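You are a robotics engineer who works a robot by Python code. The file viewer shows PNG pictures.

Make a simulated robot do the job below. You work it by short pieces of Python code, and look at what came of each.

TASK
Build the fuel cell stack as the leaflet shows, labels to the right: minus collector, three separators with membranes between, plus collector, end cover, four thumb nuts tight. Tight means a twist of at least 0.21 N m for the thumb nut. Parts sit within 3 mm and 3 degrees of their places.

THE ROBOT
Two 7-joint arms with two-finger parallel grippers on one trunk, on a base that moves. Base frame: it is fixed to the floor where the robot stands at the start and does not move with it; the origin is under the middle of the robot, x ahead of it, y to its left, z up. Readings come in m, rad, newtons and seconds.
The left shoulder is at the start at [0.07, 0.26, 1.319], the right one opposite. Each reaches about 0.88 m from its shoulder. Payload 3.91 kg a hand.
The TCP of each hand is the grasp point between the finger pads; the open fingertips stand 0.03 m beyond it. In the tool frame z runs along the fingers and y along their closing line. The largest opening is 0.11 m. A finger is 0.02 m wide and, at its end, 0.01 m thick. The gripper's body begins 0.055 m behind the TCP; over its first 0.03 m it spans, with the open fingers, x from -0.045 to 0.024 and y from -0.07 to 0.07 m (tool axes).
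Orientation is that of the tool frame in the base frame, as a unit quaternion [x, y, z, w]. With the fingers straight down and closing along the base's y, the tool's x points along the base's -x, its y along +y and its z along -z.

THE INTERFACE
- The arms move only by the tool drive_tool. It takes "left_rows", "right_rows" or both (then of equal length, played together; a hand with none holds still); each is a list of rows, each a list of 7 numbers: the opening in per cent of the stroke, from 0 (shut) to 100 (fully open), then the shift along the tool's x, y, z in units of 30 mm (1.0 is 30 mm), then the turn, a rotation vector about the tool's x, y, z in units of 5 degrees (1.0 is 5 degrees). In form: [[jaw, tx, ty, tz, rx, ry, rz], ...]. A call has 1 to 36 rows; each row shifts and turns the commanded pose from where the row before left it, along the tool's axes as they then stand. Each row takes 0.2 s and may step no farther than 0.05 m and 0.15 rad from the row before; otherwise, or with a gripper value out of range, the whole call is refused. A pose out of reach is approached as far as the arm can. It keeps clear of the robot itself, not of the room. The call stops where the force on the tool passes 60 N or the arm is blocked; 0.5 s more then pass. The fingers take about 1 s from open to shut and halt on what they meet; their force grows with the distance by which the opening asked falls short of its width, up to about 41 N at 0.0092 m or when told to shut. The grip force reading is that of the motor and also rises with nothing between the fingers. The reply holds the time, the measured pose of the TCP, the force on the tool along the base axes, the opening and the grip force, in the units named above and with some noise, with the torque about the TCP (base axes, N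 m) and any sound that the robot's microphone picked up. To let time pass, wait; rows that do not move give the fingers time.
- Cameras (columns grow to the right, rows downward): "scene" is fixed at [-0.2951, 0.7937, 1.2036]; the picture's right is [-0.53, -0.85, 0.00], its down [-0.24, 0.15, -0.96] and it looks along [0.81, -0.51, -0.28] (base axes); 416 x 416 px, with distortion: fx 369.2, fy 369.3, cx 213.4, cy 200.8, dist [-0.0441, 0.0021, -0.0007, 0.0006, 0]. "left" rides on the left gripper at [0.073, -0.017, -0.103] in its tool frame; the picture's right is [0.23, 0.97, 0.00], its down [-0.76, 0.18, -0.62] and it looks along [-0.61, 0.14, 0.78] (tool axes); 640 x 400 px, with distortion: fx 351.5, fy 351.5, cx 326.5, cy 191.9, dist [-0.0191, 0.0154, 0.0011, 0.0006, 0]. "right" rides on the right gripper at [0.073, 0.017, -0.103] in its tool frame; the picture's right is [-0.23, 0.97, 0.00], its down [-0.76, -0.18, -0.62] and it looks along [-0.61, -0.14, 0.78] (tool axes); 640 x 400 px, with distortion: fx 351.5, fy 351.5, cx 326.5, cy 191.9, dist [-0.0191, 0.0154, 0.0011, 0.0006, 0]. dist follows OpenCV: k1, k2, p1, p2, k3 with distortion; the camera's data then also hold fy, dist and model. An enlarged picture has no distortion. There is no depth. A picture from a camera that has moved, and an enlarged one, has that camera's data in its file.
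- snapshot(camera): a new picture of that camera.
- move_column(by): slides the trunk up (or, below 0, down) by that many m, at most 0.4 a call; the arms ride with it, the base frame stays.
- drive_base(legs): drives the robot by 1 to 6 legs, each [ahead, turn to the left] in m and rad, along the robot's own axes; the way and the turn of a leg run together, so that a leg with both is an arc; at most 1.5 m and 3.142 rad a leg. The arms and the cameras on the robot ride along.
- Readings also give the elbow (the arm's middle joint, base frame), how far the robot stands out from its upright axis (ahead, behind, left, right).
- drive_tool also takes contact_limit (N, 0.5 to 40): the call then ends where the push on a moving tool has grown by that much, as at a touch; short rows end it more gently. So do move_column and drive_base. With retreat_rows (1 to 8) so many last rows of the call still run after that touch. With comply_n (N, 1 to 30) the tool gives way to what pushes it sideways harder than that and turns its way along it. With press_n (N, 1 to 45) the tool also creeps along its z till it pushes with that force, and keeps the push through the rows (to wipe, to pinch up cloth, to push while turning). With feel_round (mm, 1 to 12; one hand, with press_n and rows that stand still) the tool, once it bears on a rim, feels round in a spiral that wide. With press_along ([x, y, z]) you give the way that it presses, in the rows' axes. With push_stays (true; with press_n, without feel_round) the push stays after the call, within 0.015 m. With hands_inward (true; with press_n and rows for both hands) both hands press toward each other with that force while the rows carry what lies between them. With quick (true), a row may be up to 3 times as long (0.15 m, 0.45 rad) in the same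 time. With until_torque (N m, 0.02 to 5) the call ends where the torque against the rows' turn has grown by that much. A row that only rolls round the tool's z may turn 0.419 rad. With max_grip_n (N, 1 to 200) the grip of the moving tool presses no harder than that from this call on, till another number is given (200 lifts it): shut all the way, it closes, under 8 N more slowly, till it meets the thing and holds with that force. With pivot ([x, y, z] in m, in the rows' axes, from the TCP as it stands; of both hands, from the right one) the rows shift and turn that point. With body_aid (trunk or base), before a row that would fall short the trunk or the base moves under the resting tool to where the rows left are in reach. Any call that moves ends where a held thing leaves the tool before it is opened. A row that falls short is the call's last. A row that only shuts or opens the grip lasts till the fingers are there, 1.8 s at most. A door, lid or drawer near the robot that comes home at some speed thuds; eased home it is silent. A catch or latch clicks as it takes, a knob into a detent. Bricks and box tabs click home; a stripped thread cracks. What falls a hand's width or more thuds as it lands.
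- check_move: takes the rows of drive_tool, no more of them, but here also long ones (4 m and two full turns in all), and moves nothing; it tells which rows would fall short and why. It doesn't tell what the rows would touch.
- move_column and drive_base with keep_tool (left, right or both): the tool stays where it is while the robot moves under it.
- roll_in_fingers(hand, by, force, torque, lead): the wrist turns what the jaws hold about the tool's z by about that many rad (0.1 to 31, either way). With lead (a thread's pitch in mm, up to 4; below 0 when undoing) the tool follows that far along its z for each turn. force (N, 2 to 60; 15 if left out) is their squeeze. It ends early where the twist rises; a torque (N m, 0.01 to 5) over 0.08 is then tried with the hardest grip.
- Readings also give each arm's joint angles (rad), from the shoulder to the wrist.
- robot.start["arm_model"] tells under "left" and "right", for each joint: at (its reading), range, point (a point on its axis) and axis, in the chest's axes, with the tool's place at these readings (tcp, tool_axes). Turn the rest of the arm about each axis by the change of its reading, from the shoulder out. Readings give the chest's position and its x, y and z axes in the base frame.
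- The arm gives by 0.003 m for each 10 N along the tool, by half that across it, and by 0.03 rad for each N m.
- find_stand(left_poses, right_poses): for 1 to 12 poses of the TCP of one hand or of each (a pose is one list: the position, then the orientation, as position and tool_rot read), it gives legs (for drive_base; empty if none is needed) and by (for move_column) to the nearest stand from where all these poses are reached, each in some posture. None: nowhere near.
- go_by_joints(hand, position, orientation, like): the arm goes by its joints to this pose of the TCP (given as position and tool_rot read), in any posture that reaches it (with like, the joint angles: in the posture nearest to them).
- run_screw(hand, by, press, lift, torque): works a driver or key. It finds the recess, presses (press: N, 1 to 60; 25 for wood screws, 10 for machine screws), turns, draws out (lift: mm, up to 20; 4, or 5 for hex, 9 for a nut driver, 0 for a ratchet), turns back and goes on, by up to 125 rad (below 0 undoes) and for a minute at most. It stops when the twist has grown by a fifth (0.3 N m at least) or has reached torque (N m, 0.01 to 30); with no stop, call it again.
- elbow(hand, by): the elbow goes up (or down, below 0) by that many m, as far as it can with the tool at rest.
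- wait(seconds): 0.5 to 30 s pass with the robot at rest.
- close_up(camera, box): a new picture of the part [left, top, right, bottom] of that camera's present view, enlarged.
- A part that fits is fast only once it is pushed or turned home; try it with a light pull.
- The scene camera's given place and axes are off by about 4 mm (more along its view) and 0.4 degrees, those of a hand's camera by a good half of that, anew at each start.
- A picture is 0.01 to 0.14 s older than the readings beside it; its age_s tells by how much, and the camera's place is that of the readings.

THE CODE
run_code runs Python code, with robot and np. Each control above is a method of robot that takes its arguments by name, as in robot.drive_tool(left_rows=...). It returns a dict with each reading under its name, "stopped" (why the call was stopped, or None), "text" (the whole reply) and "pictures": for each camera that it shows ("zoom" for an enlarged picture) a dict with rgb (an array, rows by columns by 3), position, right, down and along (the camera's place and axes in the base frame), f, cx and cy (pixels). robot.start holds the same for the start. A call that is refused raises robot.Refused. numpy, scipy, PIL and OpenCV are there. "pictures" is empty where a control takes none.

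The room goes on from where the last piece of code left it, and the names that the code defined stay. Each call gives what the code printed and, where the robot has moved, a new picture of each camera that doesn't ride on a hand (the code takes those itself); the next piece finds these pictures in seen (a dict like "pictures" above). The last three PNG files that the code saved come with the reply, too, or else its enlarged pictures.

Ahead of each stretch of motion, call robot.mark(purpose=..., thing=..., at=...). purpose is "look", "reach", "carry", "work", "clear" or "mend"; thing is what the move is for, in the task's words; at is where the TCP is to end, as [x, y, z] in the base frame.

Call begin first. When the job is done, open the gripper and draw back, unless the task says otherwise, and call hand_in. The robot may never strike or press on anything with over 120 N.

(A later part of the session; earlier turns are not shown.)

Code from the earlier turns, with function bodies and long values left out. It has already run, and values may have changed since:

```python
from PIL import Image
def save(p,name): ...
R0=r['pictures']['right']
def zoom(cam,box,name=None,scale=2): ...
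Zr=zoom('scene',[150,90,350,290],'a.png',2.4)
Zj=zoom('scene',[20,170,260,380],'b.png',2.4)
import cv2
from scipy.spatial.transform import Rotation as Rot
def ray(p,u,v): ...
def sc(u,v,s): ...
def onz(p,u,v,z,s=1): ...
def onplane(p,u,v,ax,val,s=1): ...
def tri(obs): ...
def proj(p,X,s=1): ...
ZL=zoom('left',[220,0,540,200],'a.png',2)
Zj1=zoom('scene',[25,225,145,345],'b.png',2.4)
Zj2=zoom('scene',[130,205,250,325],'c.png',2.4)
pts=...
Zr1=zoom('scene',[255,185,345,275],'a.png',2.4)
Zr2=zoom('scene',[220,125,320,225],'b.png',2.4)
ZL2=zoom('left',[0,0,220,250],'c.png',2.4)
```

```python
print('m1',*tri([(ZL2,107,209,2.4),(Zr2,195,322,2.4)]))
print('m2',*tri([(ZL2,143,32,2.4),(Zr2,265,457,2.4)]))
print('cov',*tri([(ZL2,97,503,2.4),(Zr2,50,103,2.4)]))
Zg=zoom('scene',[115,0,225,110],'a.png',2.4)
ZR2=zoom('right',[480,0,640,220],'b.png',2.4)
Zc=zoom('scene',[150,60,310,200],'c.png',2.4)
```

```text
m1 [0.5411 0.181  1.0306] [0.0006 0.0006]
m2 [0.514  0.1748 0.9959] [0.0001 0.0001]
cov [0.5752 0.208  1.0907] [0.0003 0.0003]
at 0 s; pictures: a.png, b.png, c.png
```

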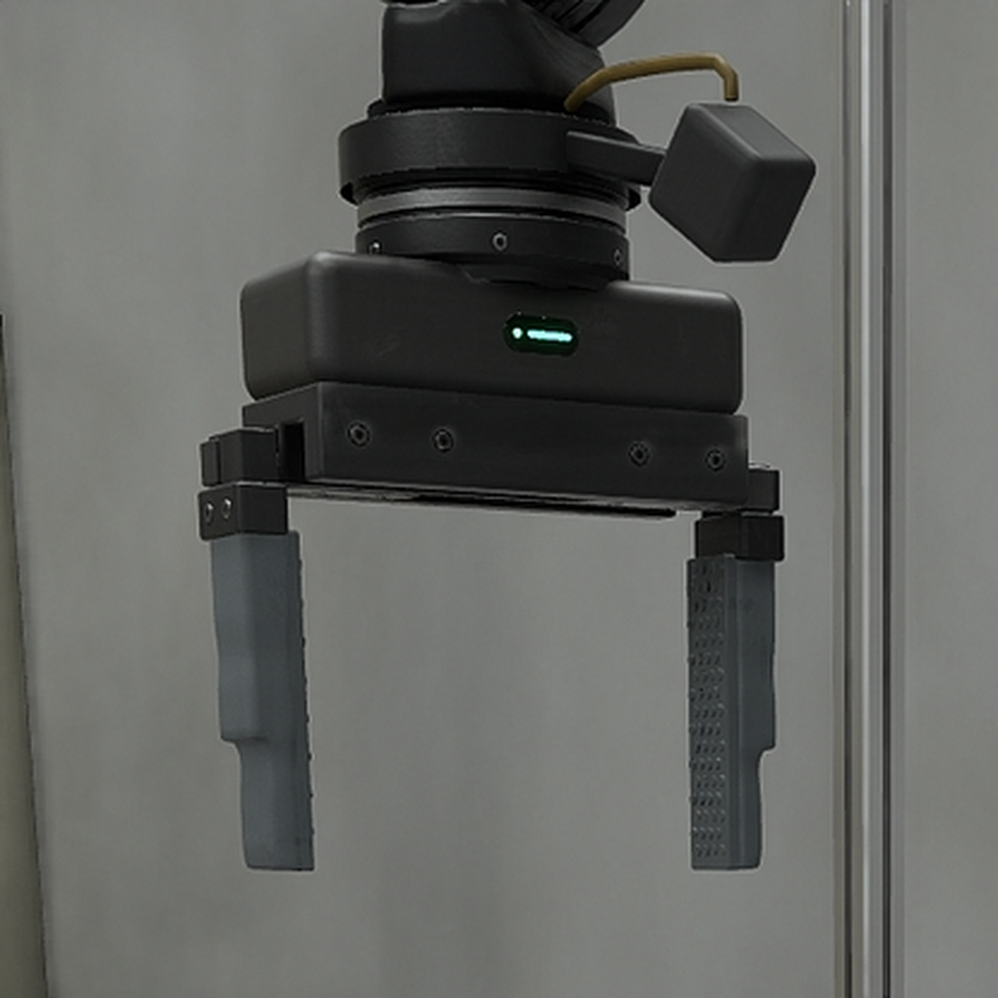

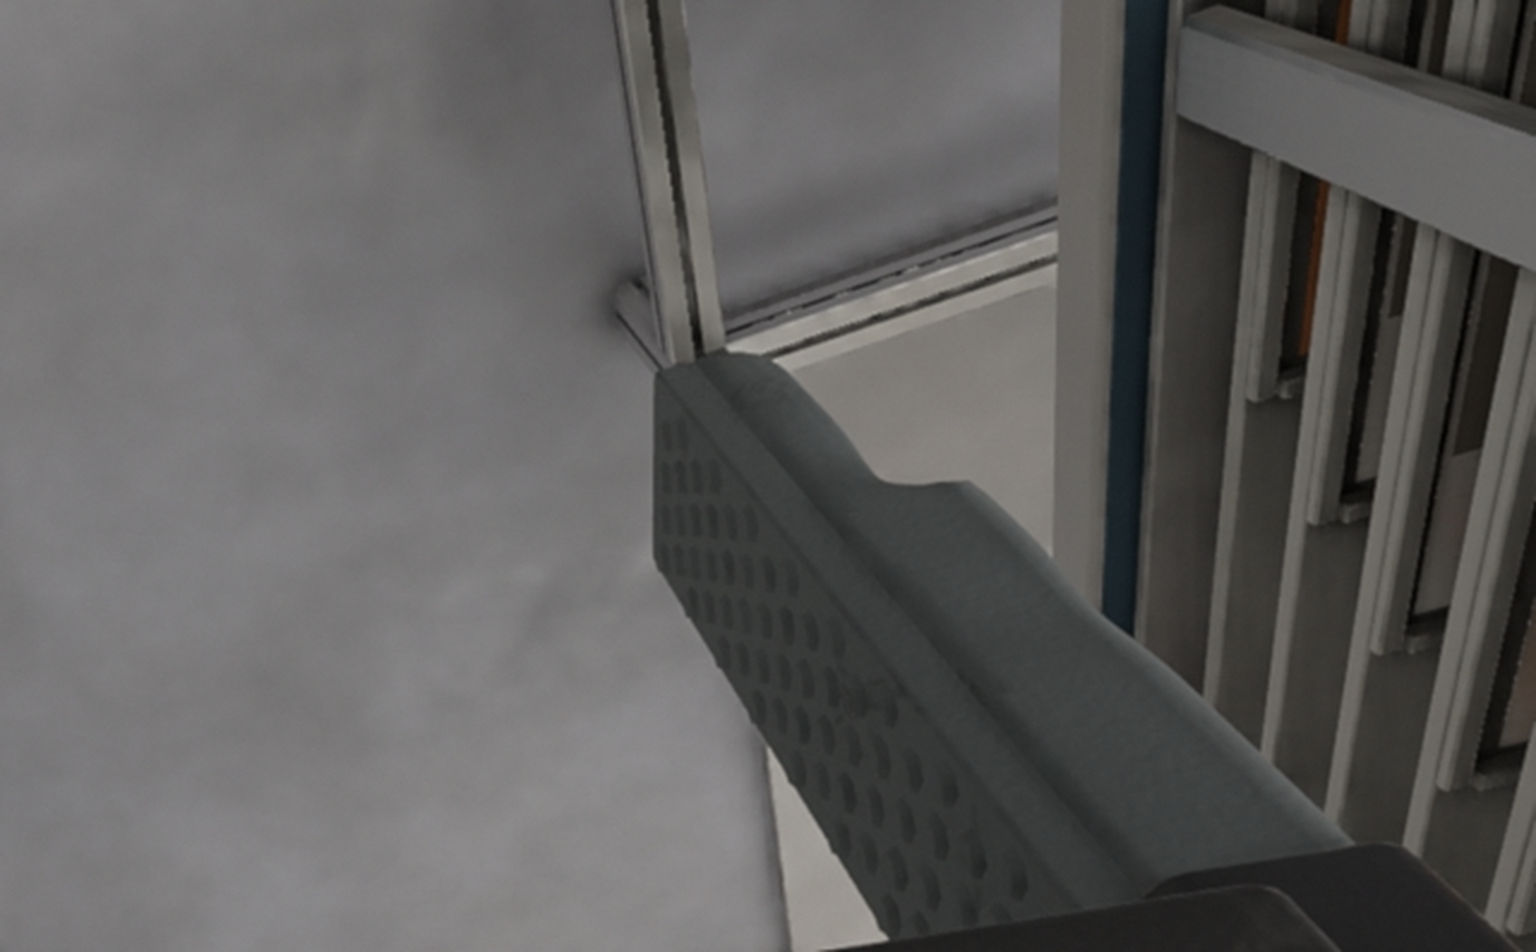

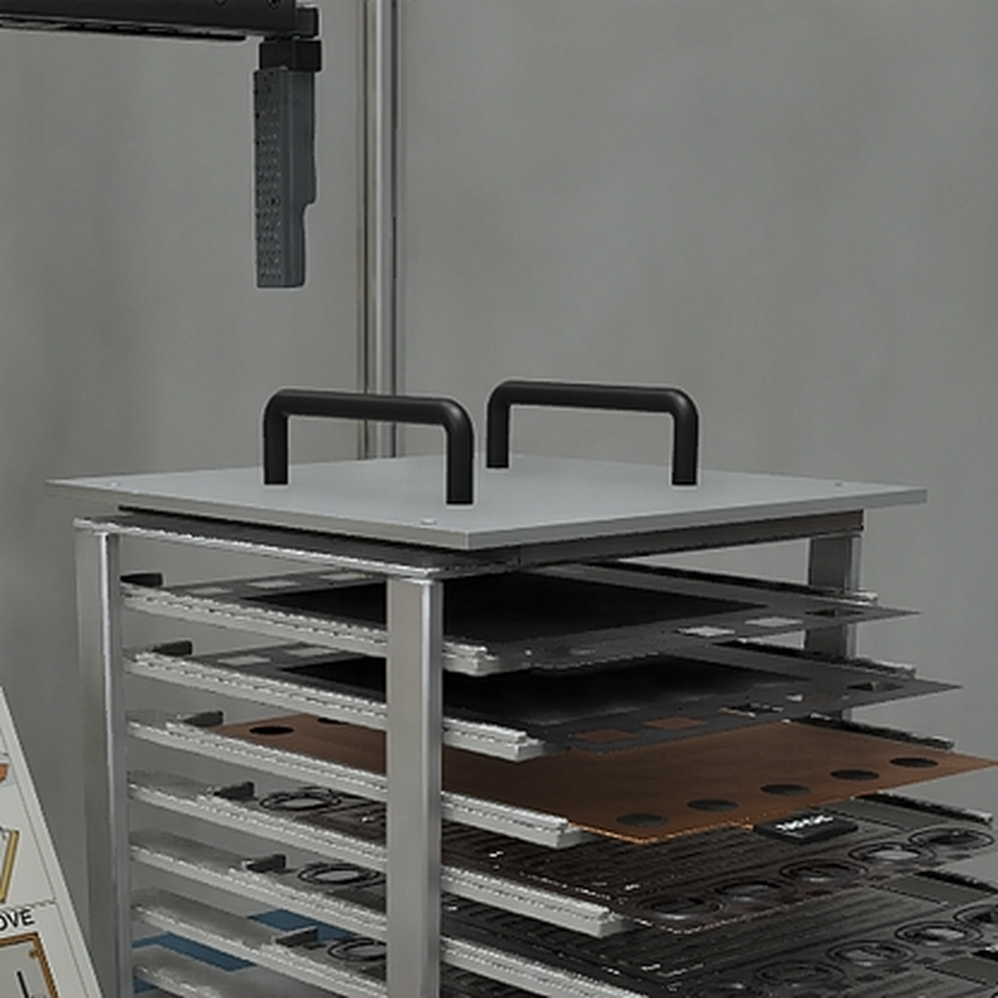

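```python
th=np.radians(8.3); ex=np.array([np.cos(th),np.sin(th),0]); ey=np.array([-np.sin(th),np.cos(th),0]); ez=np.array([0,0,1.])
C=np.array([0.5438,0.5118,0])
def N(X): X=np.array(X)-C; return np.array([X@ex,X@ey,X[2]])
def W(a,b,z): return C+a*ex+b*ey+z*ez
lv=[1.0306-.035*i for i in range(7)]
fc=[(Zr2,(195,322),(777,231)),(Zr2,(265,457),(846,349)),(Zr2,(330,599),(909,470)),(Zr2,(395,745),(970,594)),(Zr1,(143,325),(769,134)),(Zr1,(218,496),(840,277)),(Zr1,(298,671),(913,426))]
for z,(p,a,b) in zip(lv,fc):
    A=onz(p,*a,z,2.4);B=onz(p,*b,z,2.4); print(A,B,N(A),N(B),np.linalg.norm(A-B),np.degrees(np.arctan2(B[0]-A[0],A[1]-B[1])))
# heights from vertical edges
def zbelow(p,u,v,X,s):
    o,d=ray(p,*sc(u,v,s)); t=((X-o)[:2]@d[:2])/(d[:2]@d[:2]); return (o+t*d)
X=onz(Zj1,738,567,.8205,2.4); b1=zbelow(Zj1,740,601,X,2.4); print('base top',b1)
X=onz(Zj1,601,697,b1[2],2.4); print('base corner',N(X)); b2=zbelow(Zj1,604,735,X,2.4); print('orange top',b2)
X=onz(Zj1,548,820,b2[2],2.4); print('orange corner',N(X)); b3=zbelow(Zj1,551,865,X,2.4); print('table',b3)
zt=b3[2]
print('table edge',N(onz(Zj2,997,703,zt,2.4)),N(onz(Zj2,385,997,zt,2.4)),N(onz(Zj,367,830,zt,2.4)),N(onz(Zr1,285,995,zt,2.4)),N(onz(Zr1,995,665,zt,2.4)))
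print('strip',N(onz(Zj2,945,687,zt,2.4)),N(onz(Zj1,938,908,zt,2.4)),N(onz(Zj1,856,833,zt,2.4)))
for z in (.80,.805,.81):
    print(z,[N(onz(Zj2,*q,z,2.4)) for q in [(235,878),(505,750),(702,683),(819,623)]])
for k,v in dict(padNL=[0.3609,0.6169,0.8205],padNR=[0.3984,0.3616,0.8205],padFR=[0.725,0.4067,0.8206],padFL=[0.6872,0.6631,0.8204],pFL=[0.3558,0.596,0.8408],pFR=[0.3877,0.3773,0.8408],pBR=[0.7341,0.4276,0.8407],pBL=[0.7006,0.6455,0.8417],RF=[0.6135,0.3796,0.8412],RN=[0.5155,0.3651,0.8409],LF=[0.5735,0.6571,0.8405],LN=[0.4748,0.6428,0.8399],sNL=[0.3936,0.648,0.8654],sFL=[0.6504,0.6855,0.8654],sNR=[0.4377,0.3391,0.8654],sFR=[0.6957,0.3753,0.8654]).items(): print(k,N(v))
```

```text
[0.5419 0.1798 1.0306] [ 0.5865 -0.0911  1.0306] [-0.0498 -0.3283  1.0306] [-0.0448 -0.6027  1.0306] 0.27450218755072614 9.345925622583005
[0.5151 0.1741 0.9956] [ 0.5544 -0.0936  0.9956] [-0.0772 -0.33    0.9956] [-0.0769 -0.6006  0.9956] 0.2705630242290745 8.362889368750512
[0.4849 0.1733 0.9606] [ 0.5237 -0.0939  0.9606] [-0.1072 -0.3265  0.9606] [-0.1074 -0.5965  0.9606] 0.26998020758188523 8.255570175073387
[0.455  0.1728 0.9256] [ 0.4936 -0.0934  0.9256] [-0.1368 -0.3226  0.9256] [-0.137  -0.5916  0.9256] 0.26899263990595074 8.248653096713765
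[0.4255 0.1669 0.8906] [ 0.4639 -0.0981  0.8906] [-0.1669 -0.3242  0.8906] [-0.1671 -0.592   0.8906] 0.26775273712850584 8.241378891729052
[0.3953 0.167  0.8556] [ 0.4343 -0.0982  0.8556] [-0.1967 -0.3197  0.8556] [-0.1964 -0.5878  0.8556] 0.26804234625414525 8.360346001526022
[0.3654 0.1661 0.8206] [ 0.4034 -0.0967  0.8206] [-0.2264 -0.3163  0.8206] [-0.2268 -0.5818  0.8206] 0.26552328061844127 8.222582794750519
base top [0.3609 0.6171 0.8111]
base corner [-0.1836  0.174   0.8111]
orange top [0.337  0.6577 0.801 ]
orange corner [-0.2069  0.1974  0.801 ]
table [0.3107 0.6776 0.7895]
table edge [-0.2927 -0.1292  0.7895] [-0.2935  0.0685  0.7895] [-0.291   0.2062  0.7895] [-0.2924 -0.2342  0.7895] [-0.295  -0.5146  0.7895]
strip [-0.2778 -0.1246  0.7895] [-0.2765  0.1393  0.7895] [-0.2405  0.1401  0.7895]
0.8 [array([-0.2455,  0.0772,  0.8   ]), array([-0.2411, -0.005 ,  0.8   ]), array([-0.248 , -0.0643,  0.8   ]), array([-0.2442, -0.1096,  0.8   ])]
0.805 [array([-0.2523,  0.0812,  0.805 ]), array([-0.2479,  0.    ,  0.805 ]), array([-0.2547, -0.0586,  0.805 ]), array([-0.2509, -0.1032,  0.805 ])]
0.81 [array([-0.259 ,  0.0852,  0.81  ]), array([-0.2547,  0.005 ,  0.81  ]), array([-0.2614, -0.0528,  0.81  ]), array([-0.2577, -0.0969,  0.81  ])]
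padNL [-0.1658  0.1304  0.8205]
padNR [-0.1656 -0.1276  0.8205]
padFR [ 0.1641 -0.1302  0.8206]
padFL [0.1637 0.129  0.8204]
pFL [-0.1739  0.1105  0.8408]
pFR [-0.1739 -0.1106  0.8408]
pBR [ 0.1762 -0.1108  0.8407]
pBL [0.1745 0.1097 0.8417]
RF [ 0.0499 -0.1409  0.8412]
RN [-0.0492 -0.1411  0.8409]
LF [0.0504 0.1395 0.8405]
LN [-0.0494  0.1396  0.8399]
sNL [-0.129   0.1565  0.8654]
sFL [0.1306 0.1565 0.8654]
sNR [-0.1299 -0.1556  0.8654]
sFR [ 0.1306 -0.157   0.8654]
at 0 s; pictures: none, as the robot has not moved
```

```python
lv=[1.0315-.036*i for i in range(7)]
for z,(p,a,b) in zip(lv,fc):
    A=onz(p,*a,z,2.4);B=onz(p,*b,z,2.4); print(N(A),N(B),np.linalg.norm(A-B))
print('plus tab root',N(onz(Zr1,725,504,lv[6],2.4)),N(onz(Zr1,803,470,lv[6],2.4)))
print('plus sleeve top',[N(onz(Zr1,*q,lv[6]+.002,2.4)) for q in [(763,512),(858,546),(942,510),(843,478)]])
print('minus root',N(onz(Zr2,478,568,lv[2],2.4)))
print('minus sleeve top',[N(onz(Zr2,*q,lv[2]+.002,2.4)) for q in [(510,572),(587,590),(677,568),(598,549)]])
T=np.array([0.4658,0.4289,1.2261])
for q in [(318,385),(318,478),(747,415),(747,503)]: print('rail',onplane(Zg,*q,0,T[0]-.02,2.4)-T)
for q in [(322,255),(742,296),(742,410)]: print('body',onplane(Zg,*q,0,T[0]-.024,2.4)-T)
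for q in [(313,868),(280,868),(272,742),(250,738),(243,538),(298,535),(727,868),(760,866),(760,752),(775,745),(775,562),(783,558),(778,470)]: print('fing',onplane(Zg,*q,0,T[0]-.01,2.4)-T)
for q in [(468,533),(927,489),(46,481),(428,521),(838,484)]: print('cover',N(onz(Zc,*q,1.0907,2.4)))
for q in [(277,484),(460,502),(497,467),(685,484)]: print('handle feet',N(onz(Zc,*q,1.0907,2.4)))
X=onz(Zc,460,502,1.0907,2.4); print('handle top',zbelow(Zc,460,411,X,2.4))
print('post',N(onz(Zr,338,712,.793,2.4)),N(onz(Zr,100,608,.793,2.4)), 'rack base',N(onz(Zr1,165,785,.793,2.4)))
print('rail end',N(onz(Zr1,140,655,lv[6]-.008,2.4)),N(onz(Zr1,205,640,lv[6]-.006,2.4)),N(onz(Zr1,157,617,lv[6],2.4)))
Zp=zoom('scene',[85,262,155,332],'a.png',2.4)
Zt=zoom('scene',[280,195,350,265],'b.png',2.4)
zoom('scene',[160,130,230,200],'c.png',2.4)
```

```text
[-0.0537 -0.3245  1.0315] [-0.0487 -0.5975  1.0315] 0.2730741414883234
[-0.0769 -0.3304  0.9955] [-0.0766 -0.6011  0.9955] 0.27069310260610746
[-0.1041 -0.3298  0.9595] [-0.1043 -0.601   0.9595] 0.2712023402087989
[-0.1318 -0.3281  0.9235] [-0.1321 -0.5991  0.9235] 0.271024598696607
[-0.1607 -0.3314  0.8875] [-0.161  -0.6018  0.8875] 0.2704046012981491
[-0.1897 -0.3282  0.8515] [-0.1894 -0.5994  0.8515] 0.27120031642553016
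[-0.2189 -0.3259  0.8155] [-0.2193 -0.5949  0.8155] 0.2690589692115326
plus tab root [-0.2205 -0.5014  0.8155] [-0.2193 -0.5401  0.8155]
plus sleeve top [array([-0.2334, -0.4993,  0.8175]), array([-0.2635, -0.4967,  0.8175]), array([-0.2634, -0.5367,  0.8175]), array([-0.2328, -0.5381,  0.8175])]
minus root [-0.1058 -0.3896  0.9595]
minus sleeve top [array([-0.1206, -0.3864,  0.9615]), array([-0.149 , -0.3861,  0.9615]), array([-0.1484, -0.4265,  0.9615]), array([-0.1181, -0.4282,  0.9615])]
rail [-0.02    0.0509  0.0783]
rail [-0.02    0.0519  0.0588]
rail [-0.02   -0.0603  0.0791]
rail [-0.02   -0.06    0.0592]
body [-0.024   0.0502  0.1046]
body [-0.024  -0.057   0.1048]
body [-0.024  -0.0566  0.0796]
fing [-0.01    0.0534 -0.0262]
fing [-0.01    0.0617 -0.0262]
fing [-0.01    0.0621  0.002 ]
fing [-0.01    0.0675  0.0028]
fing [-0.01    0.0666  0.0461]
fing [-0.01    0.0532  0.0474]
fing [-0.01   -0.0586 -0.0265]
fing [-0.01   -0.0683 -0.026 ]
fing [-0.01   -0.0687  0.0017]
fing [-0.01   -0.0731  0.0035]
fing [-0.01   -0.0736  0.047 ]
fing [-0.01   -0.0759  0.048 ]
fing [-0.01   -0.0747  0.0684]
cover [-0.0097 -0.3085  1.0907]
cover [-0.0079 -0.6509  1.0907]
cover [ 0.3503 -0.3095  1.0907]
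cover [ 0.0421 -0.3296  1.0907]
cover [ 0.044  -0.6384  1.0907]
handle feet [ 0.2491 -0.398   1.0907]
handle feet [ 0.1031 -0.4052  1.0907]
handle feet [ 0.2558 -0.5733  1.0907]
handle feet [ 0.0999 -0.5729  1.0907]
handle top [0.7045 0.1261 1.1367]
post [ 0.0068 -0.2968  0.793 ] [ 0.2766 -0.3022  0.793 ] rack base [-0.2095 -0.2899  0.793 ]
rail end [-0.1752 -0.3188  0.8075] [-0.1825 -0.3347  0.8095] [-0.1742 -0.3257  0.8155]
at 0 s; pictures: a.png, b.png, c.png
```

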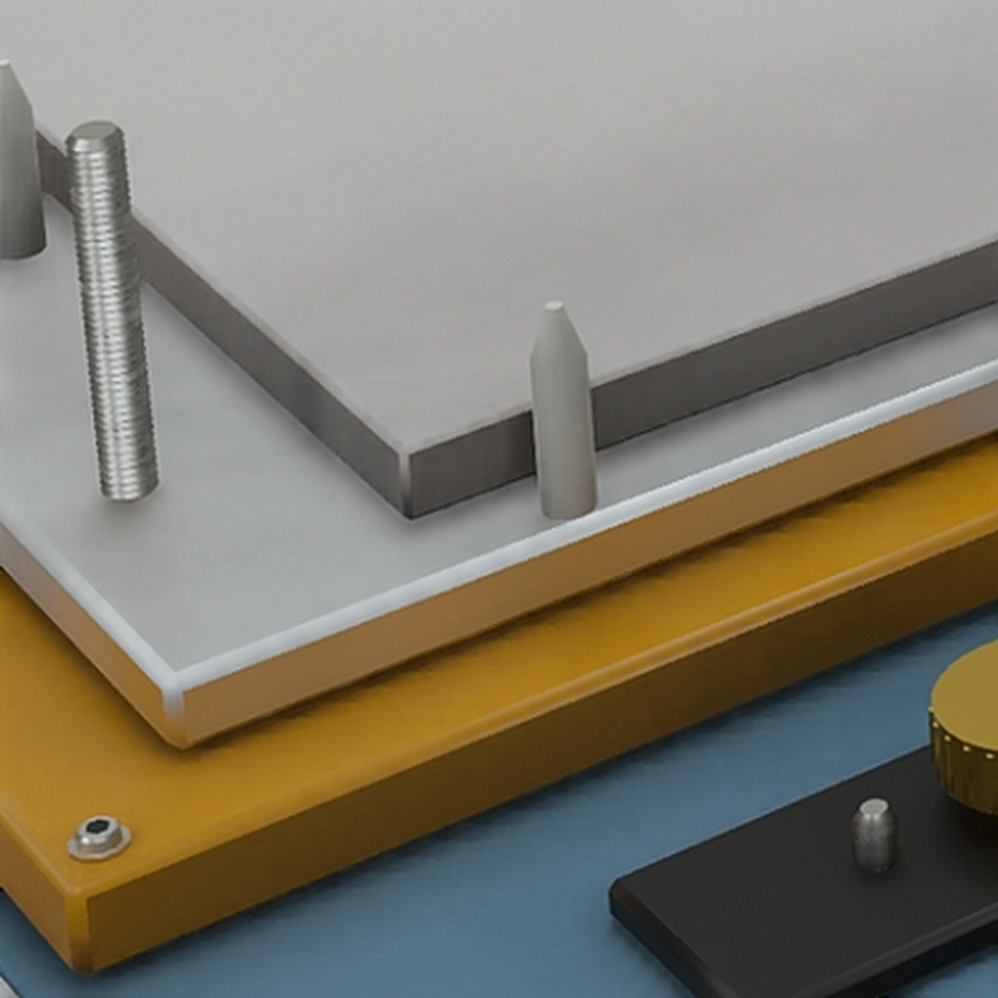

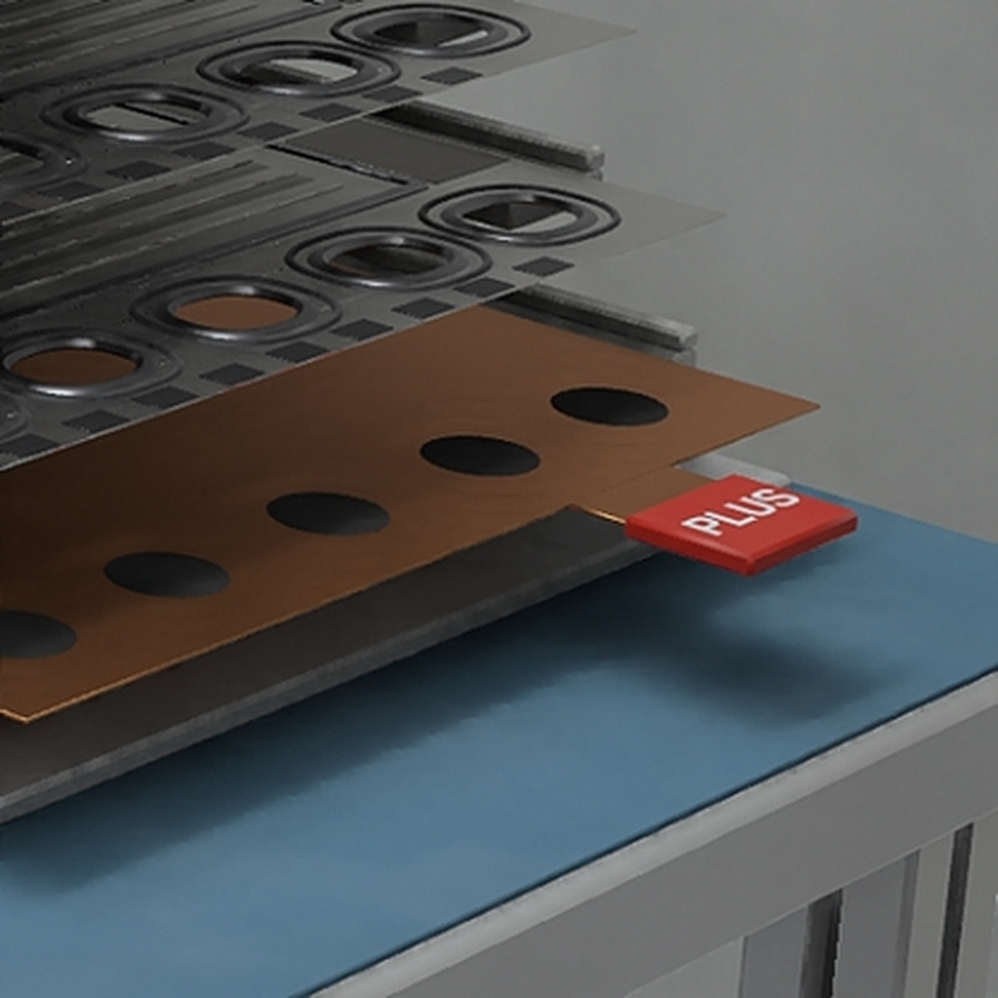

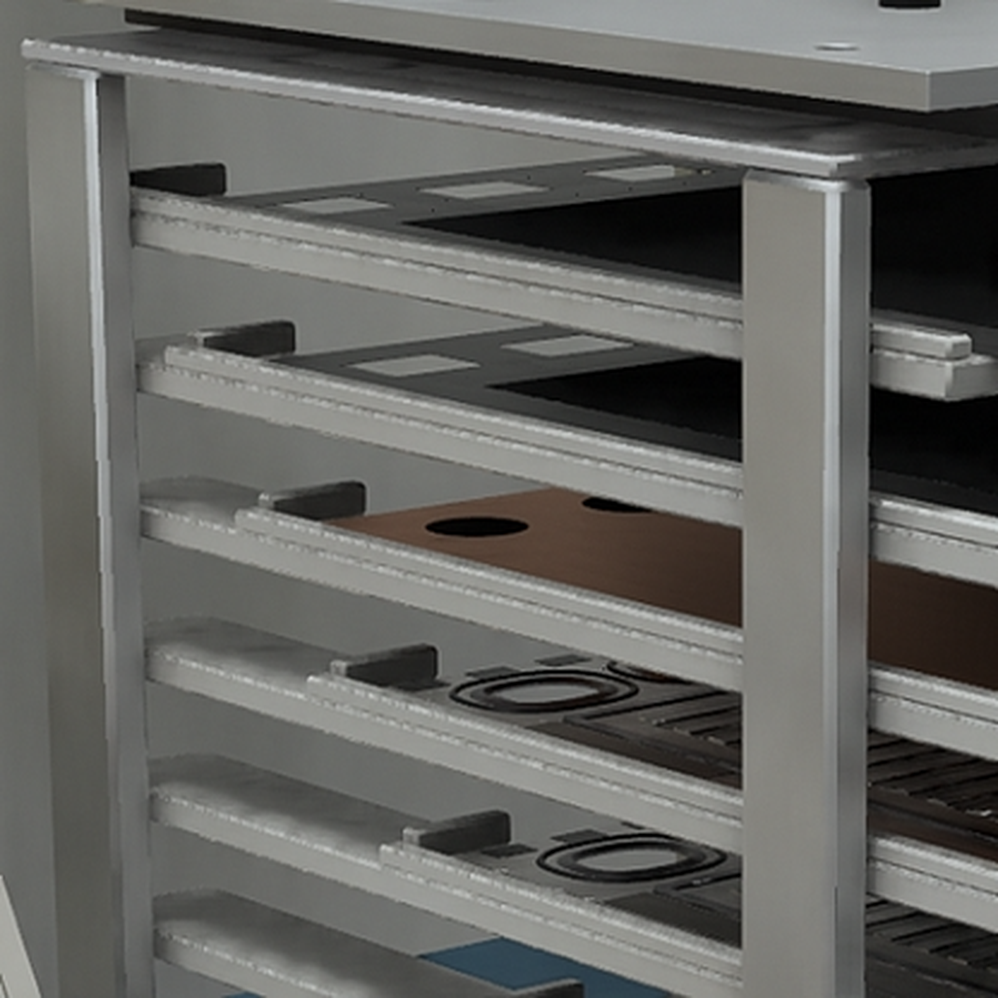

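```python
from scipy.optimize import least_squares
AM=robot.start['arm_model']
def fk(h,q):
    m=AM[h]; R=np.eye(3); t=np.zeros(3); P=[]
    for i in range(7):
        p=np.array(m['point'][i]); a=np.array(m['axis'][i]); a=a/np.linalg.norm(a)
        P.append(R@p+t)
        Ri=Rot.from_rotvec(a*(q[i]-m['at'][i])).as_matrix()
        t=R@(p-Ri@p)+t; R=R@Ri
    return R@np.array(m['tcp'])+t, R@np.array(m['tool_axes']).T, np.array(P)
def ik(h,pos,R,chest,hd,q0,w=0.01):
    Rc=Rot.from_euler('z',hd).as_matrix(); p=Rc.T@(np.array(pos)-chest); Rt=Rc.T@R
    rg=np.array(AM[h]['range']); q0=np.clip(q0,rg[:,0]+.031,rg[:,1]-.031)
    def f(q):
        a,b,_=fk(h,q); return np.r_[(a-p)*5,Rot.from_matrix(b@Rt.T).as_rotvec(),w*(q-q0)]
    s=least_squares(f,q0,bounds=(rg[:,0]+.03,rg[:,1]-.03))
    return s.x,np.linalg.norm(s.fun[:6]),(Rc@fk(h,s.x)[2].T).T+chest
def Rlevel(pitch=0,yaw=0,ydown=True,roll=0):
    z=ex; y=-ez if ydown else ez; R=np.c_[np.cross(y,z),y,z]
    return Rot.from_rotvec(ez*np.radians(yaw)).as_matrix()@Rot.from_rotvec(ey*np.radians(pitch)).as_matrix()@Rot.from_rotvec(ex*np.radians(roll)).as_matrix()@R
from scipy.spatial.transform import Slerp
def simpath(h,wps,chest,hd,q0,n=6,verbose=True):
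    q=np.array(q0); Rc=Rot.from_euler('z',hd).as_matrix(); a,b,_=fk(h,q); p0=Rc@a+chest; R0_=Rc@b
    for p1,R1 in wps:
        sl=Slerp([0,1],Rot.from_matrix([R0_,R1])); e=0
        for s in np.linspace(0,1,n+1)[1:]:
            q,er,P=ik(h,p0+(p1-p0)*s,sl(s).as_matrix(),chest,hd,q); e=max(e,er)
        if verbose: print(np.round(N(p1),2),np.round(q,2),round(e,3),'elb',np.round(P[3]-chest,2),'wr',np.round(P[4]-chest,2))
        p0,R0_=p1,R1
    return q
qL0=np.array(robot.start['left_joint angles'])
for yd in (True,False):
  for cz in (1.32,1.2):
    print(yd,cz)
    R=Rlevel(0,0,yd)
    simpath('left',[(W(-.25,-.41,.96),R),(W(-.05,-.463,1.03),R),(W(-.26,-.52,.815),R),(W(-.56,-.52,.82),R),(W(-.4,-.2,.95),R),(W(-.17,0,.87),Rlevel(8,0,yd))],np.array([-.33,0,cz]),0,qL0)
```

```text
True 1.32
[-0.25 -0.41  0.96] [-1.12  2.54  0.35  2.16  0.62 -0.83  2.97] 1.455 elb [0.37 0.47 0.11] wr [ 0.42  0.35 -0.09]
[-0.05 -0.46  1.03] [-1.12  2.54  0.57  1.83  0.37 -0.63  2.97] 1.747 elb [0.37 0.46 0.12] wr [ 0.5   0.34 -0.04]
[-0.26 -0.52  0.82] [-1.12  2.54  0.37  2.15  0.44 -0.63  2.97] 2.207 elb [0.37 0.47 0.11] wr [ 0.42  0.35 -0.08]
[-0.56 -0.52  0.82] [-1.12  2.54  0.26  2.48  0.53 -0.67  2.97] 2.173 elb [0.37 0.47 0.11] wr [ 0.34  0.34 -0.08]
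[-0.4  -0.2   0.95] [-1.12  2.38 -0.01  2.37  0.91 -0.89  2.97] 1.945 elb [0.33 0.52 0.09] wr [ 0.31  0.42 -0.12]
[-0.17  0.    0.87] [-1.12  2.05  0.14  1.82  0.5  -0.47  2.97] 1.226 elb [0.24 0.59 0.05] wr [ 0.36  0.55 -0.15]
True 1.2
[-0.25 -0.41  0.96] [-1.12  2.54  0.47  2.17  0.67 -0.97  2.97] 1.104 elb [0.37 0.46 0.11] wr [ 0.42  0.33 -0.07]
[-0.05 -0.46  1.03] [-1.12  2.54  0.7   1.79  0.35 -0.69  2.97] 1.471 elb [0.37 0.46 0.12] wr [ 0.51  0.32 -0.01]
[-0.26 -0.52  0.82] [-1.12  2.54  0.46  2.16  0.49 -0.72  2.97] 1.829 elb [0.37 0.46 0.11] wr [ 0.42  0.33 -0.07]
[-0.56 -0.52  0.82] [-1.12  2.54  0.39  2.48  0.55 -0.73  2.97] 1.829 elb [0.37 0.47 0.11] wr [ 0.35  0.32 -0.07]
[-0.4  -0.2   0.95] [-1.12  2.54  0.1   2.43  1.13 -1.21  2.97] 1.598 elb [0.36 0.47 0.11] wr [ 0.33  0.37 -0.1 ]
[-0.17  0.    0.87] [-1.12  2.09  0.18  1.84  0.63 -0.61  2.97] 0.833 elb [0.26 0.59 0.06] wr [ 0.37  0.54 -0.14]
False 1.32
[-0.25 -0.41  0.96] [-1.12  2.54  0.56  2.08  0.05 -0.79  0.72] 1.311 elb [0.37 0.46 0.12] wr [ 0.45  0.32 -0.05]
[-0.05 -0.46  1.03] [-1.12  2.54  0.7   1.77  0.01 -0.55  0.68] 1.586 elb [0.37 0.46 0.12] wr [ 0.51  0.33 -0.01]
[-0.26 -0.52  0.82] [-1.12  2.54  0.54  2.1   0.04 -0.61  0.73] 2.088 elb [0.37 0.46 0.12] wr [ 0.44  0.32 -0.06]
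[-0.56 -0.52  0.82] [-1.12  2.54  0.5   2.48  0.05 -0.78  0.72] 2.092 elb [0.37 0.46 0.11] wr [ 0.35  0.3  -0.06]
[-0.4  -0.2   0.95] [-1.12  2.54  0.27  2.34  0.08 -1.22  0.9 ] 1.858 elb [0.37 0.47 0.11] wr [ 0.37  0.35 -0.09]
[-0.17  0.    0.87] [-1.12  2.52 -0.02  1.72  0.22 -0.61  0.99] 1.003 elb [0.36 0.48 0.11] wr [ 0.46  0.48 -0.11]
False 1.2
[-0.25 -0.41  0.96] [-1.12  2.54  0.7   2.09  0.01 -0.92  0.67] 0.968 elb [0.37 0.46 0.12] wr [ 0.45  0.29 -0.03]
[-0.05 -0.46  1.03] [-1.12  2.54  0.84  1.73 -0.03 -0.58  0.62] 1.309 elb [0.37 0.46 0.12] wr [0.52 0.31 0.02]
[-0.26 -0.52  0.82] [-1.12  2.54  0.65  2.1   0.02 -0.69  0.69] 1.709 elb [0.37 0.46 0.12] wr [ 0.44  0.3  -0.04]
[-0.56 -0.52  0.82] [-1.12  2.54  0.63  2.48  0.02 -0.84  0.69] 1.749 elb [0.37 0.46 0.12] wr [ 0.36  0.29 -0.04]
[-0.4  -0.2   0.95] [-1.12  2.54  0.45  2.46 -0.22 -1.57  1.09] 1.512 elb [0.37 0.46 0.11] wr [ 0.35  0.31 -0.06]
[-0.17  0.    0.87] [-1.12  2.54 -0.02  1.69  0.32 -0.74  0.95] 0.536 elb [0.36 0.48 0.11] wr [ 0.47  0.48 -0.1 ]
at 0 s; pictures: none, as the robot has not moved
```

```python
rng=np.random.default_rng(0)
def sols(h,pos,R,chest,hd,n=14):
    rg=np.array(AM[h]['range']); out=[]
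    for i in range(n):
        q,e,P=ik(h,pos,R,chest,hd,rng.uniform(rg[:,0],rg[:,1]),w=0.002)
        if e<2e-3: out.append((min((q-rg[:,0]).min(),(rg[:,1]-q).min()),q,P))
    out.sort(key=lambda a:-a[0]); return out
import time
t0=time.time()
for h in ('left','right'):
  for yd in (True,False):
    ch=np.array([-.33,0,1.3]); print(h,yd)
    for m,q,P in sols(h,W(-.25,-.41,.96),Rlevel(0,0,yd),ch,0)[:5]: print(round(m,2),np.round(q,2),np.round(P[3]-ch,2),np.round(P[4]-ch,2))
print(time.time()-t0)
def quat(R): return Rot.from_matrix(R).as_quat()
R=Rlevel()
poses=[list(W(*p))+list(quat(R)) for p in [(-.05,-.463,1.03),(-.26,-.52,.815),(-.56,-.52,.82),(-.4,-.2,.95),(-.17,0,.87),(-.35,-.463,1.03)]]
print(robot.find_stand(left_poses=poses)['text'])
```

```text
left True
0.2 [ 1.36 -0.1  -2.37  1.22 -0.72 -1.53 -1.63] [ 0.43  0.2  -0.1 ] [ 0.49  0.05 -0.26]
0.2 [ 1.37 -0.08 -2.37  1.24 -0.6  -1.54 -1.74] [ 0.43  0.21 -0.1 ] [ 0.49  0.05 -0.26]
0.18 [ 1.37 -0.05 -2.39  1.27 -0.41 -1.55 -1.91] [ 0.43  0.22 -0.1 ] [ 0.49  0.07 -0.27]
0.17 [ 1.36 -0.16 -2.4   1.15 -0.98 -1.47 -1.35] [ 0.43  0.18 -0.1 ] [ 0.49  0.02 -0.26]
0.14 [ 1.37 -0.03 -2.43  1.29 -0.11 -1.56 -2.17] [ 0.43  0.23 -0.1 ] [ 0.49  0.09 -0.28]
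left False
0.2 [ 1.36 -0.1  -2.37  1.22 -0.74 -1.52  1.53] [ 0.43  0.2  -0.1 ] [ 0.49  0.04 -0.26]
0.18 [ 1.37 -0.06 -2.38  1.27 -0.43 -1.55  1.25] [ 0.43  0.22 -0.1 ] [ 0.49  0.07 -0.27]
0.12 [ 0.34 -0.28 -0.43  1.24  0.64 -0.01 -1.7 ] [ 0.22  0.14 -0.33] [ 0.42  0.03 -0.34]
0.06 [ 0.31 -0.35 -0.29  1.25  0.52  0.04 -1.81] [ 0.21  0.12 -0.33] [ 0.42  0.03 -0.34]
right True
0.26 [ 0.76 -0.15 -1.53  0.87  0.95 -0.51 -0.82] [ 0.33 -0.17 -0.27] [ 0.43  0.01 -0.37]
0.11 [ 0.48 -0.29 -0.76  0.99  0.64 -0.05 -1.44] [ 0.26 -0.13 -0.3 ] [ 0.42  0.03 -0.34]
0.03 [ 0.42 -0.37 -0.53  1.02  0.49  0.04 -1.64] [ 0.24 -0.11 -0.31] [ 0.42  0.03 -0.34]
0.03 [ 1.31 -0.23 -2.54  1.05  0.3  -1.3   0.63] [ 0.42 -0.16 -0.12] [ 0.49 -0.02 -0.3 ]
0.03 [ 1.31 -0.23 -2.54  1.05  0.3  -1.3   0.63] [ 0.42 -0.16 -0.12] [ 0.49 -0.02 -0.3 ]
right False
0.27 [ 0.96 -0.13 -2.    0.87  0.95 -0.87  2.74] [ 0.37 -0.18 -0.22] [ 0.46 -0.02 -0.36]
0.22 [ 0.67 -0.18 -1.28  0.9   0.89 -0.34  2.13] [ 0.3  -0.16 -0.28] [ 0.43  0.02 -0.36]
0.21 [ 0.63 -0.2  -1.17  0.92  0.85 -0.27  2.04] [ 0.29 -0.16 -0.29] [ 0.42  0.02 -0.36]
0.09 [ 1.04 -0.14 -2.17  0.9   0.9  -1.    2.91] [ 0.38 -0.18 -0.2 ] [ 0.46 -0.03 -0.35]
0.04 [ 0.42 -0.36 -0.55  1.02  0.5   0.03  1.52] [ 0.24 -0.11 -0.31] [ 0.42  0.03 -0.34]
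3.168696165084839
legs: [[0.0, 0.588], [-0.2704, 0.0], [0.0, -0.588]]
by: -0.1
at 0 s; pictures: scene
```

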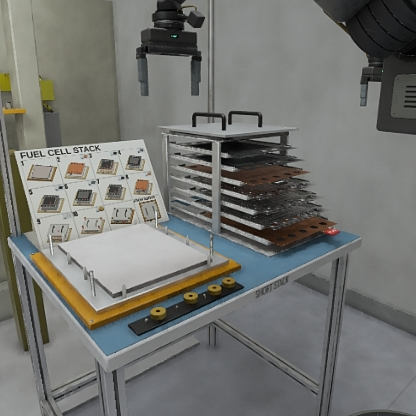

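```python
def ikm(h,pos,R,chest,hd,q0,w=0.03):
    Rc=Rot.from_euler('z',hd).as_matrix(); p=Rc.T@(np.array(pos)-chest); Rt=Rc.T@R
    rg=np.array(AM[h]['range']); q0=np.clip(q0,rg[:,0]+.031,rg[:,1]-.031)
    def f(q):
        a,b,_=fk(h,q); m=np.minimum(q-rg[:,0],rg[:,1]-q)
        return np.r_[(a-p)*5,Rot.from_matrix(b@Rt.T).as_rotvec(),w*np.exp(-m/.25),0.002*(q-q0)]
    s=least_squares(f,q0,bounds=(rg[:,0]+.01,rg[:,1]-.01),max_nfev=40)
    q=s.x
    return q,np.linalg.norm(s.fun[:6]),fk(h,q)[2],np.minimum(q-rg[:,0],rg[:,1]-q).min()
PP=[(-.25,-.41,.96),(-.05,-.463,1.03),(-.37,-.463,1.03),(-.26,-.52,.815),(-.56,-.52,.82),(-.4,-.2,.95),(-.17,0,.87),(-.21,.057,.87)]
qn=np.array([0.3,0,-0.5,1.3,0.5,0,1.4])
for (x,y,hd,cz) in [(-.33,0,0,1.22),(-.33,-.15,0,1.22),(-.28,-.2,0,1.2),(-.4,0,-.35,1.2),(-.4,.06,-.3,1.2),(-.36,-.1,-.2,1.2)]:
    print(x,y,hd,cz); q=qn
    for p in PP:
        q,e,P,m=ikm('left',W(*p),Rlevel(),np.array([x,y,cz]),hd,q); print('  ',p,np.round(q,2),round(e,3),round(m,2),np.round(P[3],2),np.round(P[4],2))
```

```text
-0.33 0 0 1.22
   (-0.25, -0.41, 0.96) [ 0.55 -0.05 -0.93  1.4   1.05 -0.45  1.6 ] 0.0 0.35 [ 0.28  0.22 -0.31] [ 0.43  0.03 -0.29]
   (-0.05, -0.463, 1.03) [ 1.25 -0.39  1.01  0.13 -0.    0.47  0.52] 0.059 0.01 [ 0.42  0.14 -0.1 ] [ 0.62  0.05 -0.17]
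   (-0.37, -0.463, 1.03) [ 0.74 -0.39  0.53  0.04 -1.46  1.27 -0.4 ] 0.78 0.01 [ 0.33  0.13 -0.24] [ 0.46  0.03 -0.41]
   (-0.26, -0.52, 0.815) [ 0.72 -0.39  0.81  0.04 -0.64  0.78  0.3 ] 0.212 0.01 [ 0.32  0.14 -0.25] [ 0.45  0.03 -0.42]
   (-0.56, -0.52, 0.82) [ 0.28 -0.39 -0.03  0.04 -1.46  1.58 -0.3 ] 0.501 0.01 [ 0.2   0.11 -0.33] [ 0.24  0.03 -0.54]
   (-0.4, -0.2, 0.95) [ 0.61  0.01  0.2   0.04 -1.46  1.63 -0.01] 0.963 0.01 [ 0.31  0.27 -0.29] [ 0.43  0.27 -0.5 ]
   (-0.17, 0, 0.87) [ 0.75  0.34  1.46  0.04 -0.99 -0.04  0.36] 0.237 0.01 [ 0.31  0.42 -0.25] [ 0.46  0.47 -0.42]
   (-0.21, 0.057, 0.87) [ 0.68  0.45  1.41  0.04 -1.1  -0.05  0.5 ] 0.264 0.01 [ 0.28  0.45 -0.25] [ 0.41  0.54 -0.42]
-0.33 -0.15 0 1.22
   (-0.25, -0.41, 0.96) [ 0.42  0.23 -0.68  1.65  0.76 -0.5   1.7 ] 0.0 0.63 [ 0.25  0.33 -0.33] [ 0.43  0.19 -0.3 ]
   (-0.05, -0.463, 1.03) [ 1.07  0.05 -0.94  0.61  0.49 -0.35  2.33] 0.0 0.45 [ 0.41  0.25 -0.16] [ 0.63  0.18 -0.21]
   (-0.37, -0.463, 1.03) [ 0.25 -0.03 -0.69  2.1   1.04 -0.56  1.03] 0.0 0.37 [ 0.19  0.23 -0.36] [ 0.32  0.09 -0.23]
   (-0.26, -0.52, 0.815) [ 0.52 -0.03 -1.01  0.91  0.97 -0.19  2.07] 0.0 0.37 [ 0.27  0.22 -0.32] [ 0.43  0.08 -0.42]
   (-0.56, -0.52, 0.82) [-0.27 -0.06 -0.91  1.75  1.    0.19  1.4 ] 0.0 0.34 [-0.01  0.21 -0.37] [ 0.13  0.03 -0.39]
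   (-0.4, -0.2, 0.95) [-0.17  0.73 -0.37  2.14  0.66 -0.44  1.98] 0.0 0.37 [ 0.05  0.51 -0.29] [ 0.25  0.38 -0.3 ]
   (-0.17, 0, 0.87) [ 0.54  0.63 -0.13  0.71 -0.08  0.35  2.15] 0.0 0.67 [ 0.25  0.48 -0.25] [ 0.45  0.59 -0.33]
   (-0.21, 0.057, 0.87) [ 0.45  0.71  0.01  0.71 -0.2   0.41  2.12] 0.0 0.68 [ 0.22  0.51 -0.25] [ 0.4   0.63 -0.32]
-0.28 -0.2 0 1.2
   (-0.25, -0.41, 0.96) [ 0.28  0.32 -0.54  1.9   0.69 -0.58  1.64] 0.0 0.61 [ 0.2   0.36 -0.34] [ 0.38  0.24 -0.28]
   (-0.05, -0.463, 1.03) [ 0.9   0.26 -0.8   1.13  0.48 -0.54  2.13] 0.0 0.66 [ 0.37  0.33 -0.21] [ 0.58  0.23 -0.2 ]
   (-0.37, -0.463, 1.03) [ 0.13 -0.02 -0.59  2.36  1.   -0.66  0.89] 0.001 0.16 [ 0.15  0.23 -0.37] [ 0.28  0.13 -0.21]
   (-0.26, -0.52, 0.815) [ 0.3   0.09 -0.79  1.36  0.88 -0.18  1.79] 0.0 0.5 [ 0.2   0.27 -0.36] [ 0.38  0.12 -0.4 ]
   (-0.56, -0.52, 0.82) [-0.44  0.05 -0.86  1.98  0.93  0.2   1.34] 0.0 0.45 [-0.08  0.26 -0.35] [ 0.08  0.08 -0.36]
   (-0.4, -0.2, 0.95) [-0.42  0.91 -0.22  2.23  0.7  -0.39  2.13] 0.0 0.28 [-0.    0.55 -0.23] [ 0.2   0.43 -0.28]
   (-0.17, 0, 0.87) [ 0.4   0.73  0.01  0.84 -0.17  0.33  2.18] 0.0 0.8 [ 0.21  0.51 -0.25] [ 0.4   0.63 -0.31]
   (-0.21, 0.057, 0.87) [ 0.34  0.79  0.15  0.77 -0.31  0.43  2.13] 0.0 0.73 [ 0.18  0.53 -0.24] [ 0.35  0.68 -0.3 ]
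-0.4 0 -0.35 1.2
   (-0.25, -0.41, 0.96) [ 0.43  0.11 -0.42  1.61  0.92 -0.45  1.43] 0.0 0.51 [ 0.25  0.29 -0.33] [ 0.46  0.2  -0.27]
   (-0.05, -0.463, 1.03) [ 1.12  0.13 -0.77  0.47  0.6  -0.37  2.23] 0.001 0.43 [ 0.42  0.29 -0.14] [ 0.65  0.26 -0.19]
   (-0.37, -0.463, 1.03) [ 0.36 -0.18 -0.51  1.96  1.19 -0.39  0.87] 0.001 0.22 [ 0.23  0.18 -0.34] [ 0.38  0.08 -0.19]
   (-0.26, -0.52, 0.815) [ 0.63 -0.1  -0.77  0.65  1.08 -0.17  2.06] 0.001 0.31 [ 0.31  0.2  -0.29] [ 0.49  0.1  -0.4 ]
   (-0.56, -0.52, 0.82) [-0.07 -0.3  -0.78  1.5   1.25  0.22  1.4 ] 0.002 0.1 [ 0.07  0.13 -0.36] [ 0.23 -0.04 -0.36]
   (-0.4, -0.2, 0.95) [-0.24  0.3  -0.1   2.3   0.76 -0.51  1.48] 0.001 0.21 [ 0.01  0.37 -0.36] [ 0.23  0.31 -0.29]
   (-0.17, 0, 0.87) [ 0.08  0.6   0.34  1.26  0.04 -0.02  2.1 ] 0.0 0.91 [ 0.12  0.48 -0.3 ] [ 0.33  0.6  -0.33]
   (-0.21, 0.057, 0.87) [-0.04  0.58  0.57  1.31 -0.12  0.03  2.08] 0.0 0.92 [ 0.08  0.48 -0.31] [ 0.26  0.63 -0.33]
-0.4 0.06 -0.3 1.2
   (-0.25, -0.41, 0.96) [ 0.55 -0.   -0.59  1.4   1.03 -0.41  1.47] 0.0 0.4 [ 0.29  0.24 -0.31] [ 0.48  0.12 -0.27]
   (-0.05, -0.463, 1.03) [ 1.29 -0.18  1.16  0.2   0.    0.45  0.45] 0.065 0.16 [ 0.44  0.22 -0.09] [ 0.66  0.19 -0.15]
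   (-0.37, -0.463, 1.03) [ 0.46 -0.27 -0.65  1.72  1.26 -0.33  0.97] 0.002 0.14 [ 0.25  0.14 -0.31] [ 0.4   0.01 -0.19]
   (-0.26, -0.52, 0.815) [ 0.87 -0.2  -1.79  0.23  0.78 -0.9   2.99] 0.029 0.01 [ 0.34  0.15 -0.24] [ 0.51  0.09 -0.39]
   (-0.56, -0.52, 0.82) [ 0.62 -0.39 -2.56  0.31  1.46 -1.61  2.63] 0.369 0.01 [ 0.25  0.1  -0.29] [ 0.34 -0.01 -0.48]
   (-0.4, -0.2, 0.95) [ 0.68  0.1  -2.56  0.04  1.46 -1.61  2.97] 1.021 0.01 [ 0.29  0.28 -0.31] [ 0.45  0.31 -0.48]
   (-0.17, 0, 0.87) [ 0.19  0.8  -0.37  1.31  0.52 -0.21  2.43] 0.0 0.58 [ 0.15  0.52 -0.26] [ 0.37  0.53 -0.34]
   (-0.21, 0.057, 0.87) [-0.03  0.64  0.18  1.43  0.2  -0.09  2.2 ] 0.0 0.8 [ 0.09  0.49 -0.3 ] [ 0.31  0.56 -0.34]
-0.36 -0.1 -0.2 1.2
   (-0.25, -0.41, 0.96) [ 0.36  0.21 -0.47  1.74  0.82 -0.53  1.52] 0.0 0.61 [ 0.23  0.33 -0.34] [ 0.43  0.22 -0.28]
   (-0.05, -0.463, 1.03) [ 1.    0.21 -0.76  0.82  0.55 -0.46  2.15] 0.0 0.61 [ 0.4   0.32 -0.18] [ 0.62  0.26 -0.2 ]
   (-0.37, -0.463, 1.03) [ 0.26 -0.1  -0.54  2.15  1.11 -0.52  0.85] 0.001 0.3 [ 0.19  0.21 -0.35] [ 0.34  0.11 -0.2 ]
   (-0.26, -0.52, 0.815) [ 0.46  0.   -0.74  1.05  0.98 -0.17  1.88] 0.0 0.41 [ 0.26  0.24 -0.33] [ 0.44  0.12 -0.4 ]
   (-0.56, -0.52, 0.82) [-0.25 -0.15 -0.83  1.77  1.1   0.2   1.33] 0.001 0.25 [-0.    0.18 -0.36] [ 0.16  0.01 -0.37]
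   (-0.4, -0.2, 0.95) [-0.34  0.58 -0.11  2.27  0.67 -0.5   1.81] 0.0 0.24 [-0.01  0.46 -0.31] [ 0.21  0.38 -0.29]
   (-0.17, 0, 0.87) [ 0.21  0.68  0.24  1.05 -0.08  0.14  2.14] 0.0 0.87 [ 0.16  0.5  -0.28] [ 0.36  0.63 -0.32]
   (-0.21, 0.057, 0.87) [ 0.11  0.68  0.47  1.06 -0.26  0.2   2.08] 0.0 0.93 [ 0.13  0.51 -0.28] [ 0.3   0.66 -0.32]
at 0 s; pictures: none, as the robot has not moved
```

```python
print(onz(R0,170,0,0),onz(R0,318,245,0))
S0=robot.start['pictures']['scene']
print(onz(S0,415,335,0),onz(S0,350,305,0),onz(S0,325,414,0.25))
def Rdown(lean=0,yaw=0):
    R=np.c_[-ex,ey,-ez]
    return Rot.from_rotvec(ez*np.radians(yaw)).as_matrix()@Rot.from_rotvec(-ey*np.radians(lean)).as_matrix()@R
for lean in (0,30,45):
    R=Rdown(lean)
    lp=[list(W(*p))+list(quat(R)) for p in [(.175,-.39,1.135),(.175,-.39,1.17)]]
    rp=[list(W(*p))+list(quat(R)) for p in [(.175,-.57,1.135),(.175,-.57,1.17)]]
    lp2=[list(W(*p))+list(quat(R)) for p in [(0,.09,.89),(0,.09,1.17)]]
    rp2=[list(W(*p))+list(quat(R)) for p in [(0,-.09,.89),(0,-.09,1.17)]]
    print(lean,robot.find_stand(left_poses=lp,right_poses=rp)['text'],robot.find_stand(left_poses=lp2,right_poses=rp2)['text'],robot.find_stand(left_poses=lp+lp2,right_poses=rp+rp2)['text'],sep='\n')
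```

```text
[ 0.5795 -0.9516  0.    ] [ 1.8279 -0.7591  0.    ]
[ 0.516 -0.961  0.   ] [ 0.8928 -0.913   0.    ] [0.2791 0.022  0.25  ]
0
legs: [[0.0, 0.785], [0.3182, 0.0], [0.0, -1.047]]
by: 0.0
legs: [[0.0, 1.326], [0.3092, 0.0], [0.0, -1.065]]
by: 0.0
legs: None
by: None
30
legs: [[0.0, 0.785], [0.2121, 0.0], [0.0, -0.785]]
by: 0.1
legs: [[0.0, -1.571], [-0.3, 0.0], [0.0, 1.833]]
by: -0.1
legs: None
by: None
45
legs: [[0.0, 0.785], [0.1061, 0.0], [0.0, -0.785]]
by: 0.0
legs: [[0.0, -1.374], [-0.3824, 0.0], [0.0, 1.374]]
by: -0.2
legs: None
by: None
at 0 s; pictures: scene
```

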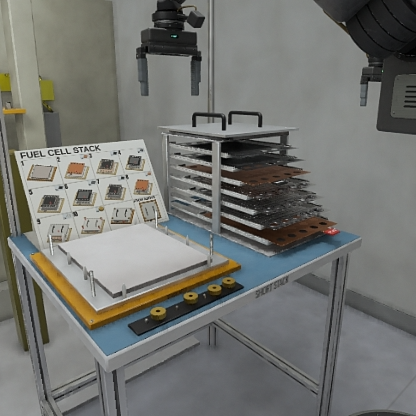

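```python
robot.mark(purpose='reach',thing='minus collector',at=list(W(-.21,-.41,.96)))
r=robot.drive_base(legs=[[-0.10,0.72],[-0.16,0],[-0.10,-0.72]]); print(r['text'])
r=robot.snapshot(camera='left'); L1=r['pictures']['left']; Image.fromarray(L1['rgb']).resize((1280,800),Image.LANCZOS).save('a.png')
r=robot.snapshot(camera='right'); R1=r['pictures']['right']; save(R1,'b.png')
print(r.keys())
```

```text
time: 5.4
left_position: [0.1606, 0.2569, 1.2257]
left_tool_rot: [-0.003, 1.0, 0.0, 0.0]
left_contact_force: [0.4, 0.0, -0.5]
left_moment: [-0.01, 0.0, -0.07]
left_width: 0.1101
left_grasp_force: 0.0
left_joint angles: [-0.56, 2.353, 0.55, 1.888, -1.189, 0.552, 2.426]
left_elbow: [-0.0699, 0.3423, 1.5382]
right_position: [0.2523, -0.5908, 1.1913]
right_tool_rot: [-0.002, 1.0, 0.0, -0.001]
right_contact_force: [0.1, 0.5, -1.1]
right_moment: [-0.03, 0.04, 0.02]
right_width: 0.1099
right_grasp_force: 0.0
right_joint angles: [2.136, 0.75, -2.128, 1.477, -1.463, 0.415, 2.204]
right_elbow: [0.0255, -0.675, 1.4645]
trunk travel left (down, up): [-0.829, 0.111]
robot x, y, heading: [-0.3045, -0.1768, 0.009]
stands out: [0.609, 0.284, 0.603, 0.58]
chest position: [-0.3049, -0.1742, 1.3195]
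chest axes: [[1.0, 0.0052, -0.0007], [-0.0052, 1.0, -0.0011], [0.0007, 0.0011, 1.0]]
dict_keys(['stopped', 'text', 'taken', 'pictures'])
at 5 s; pictures: scene, a.png, b.png
```

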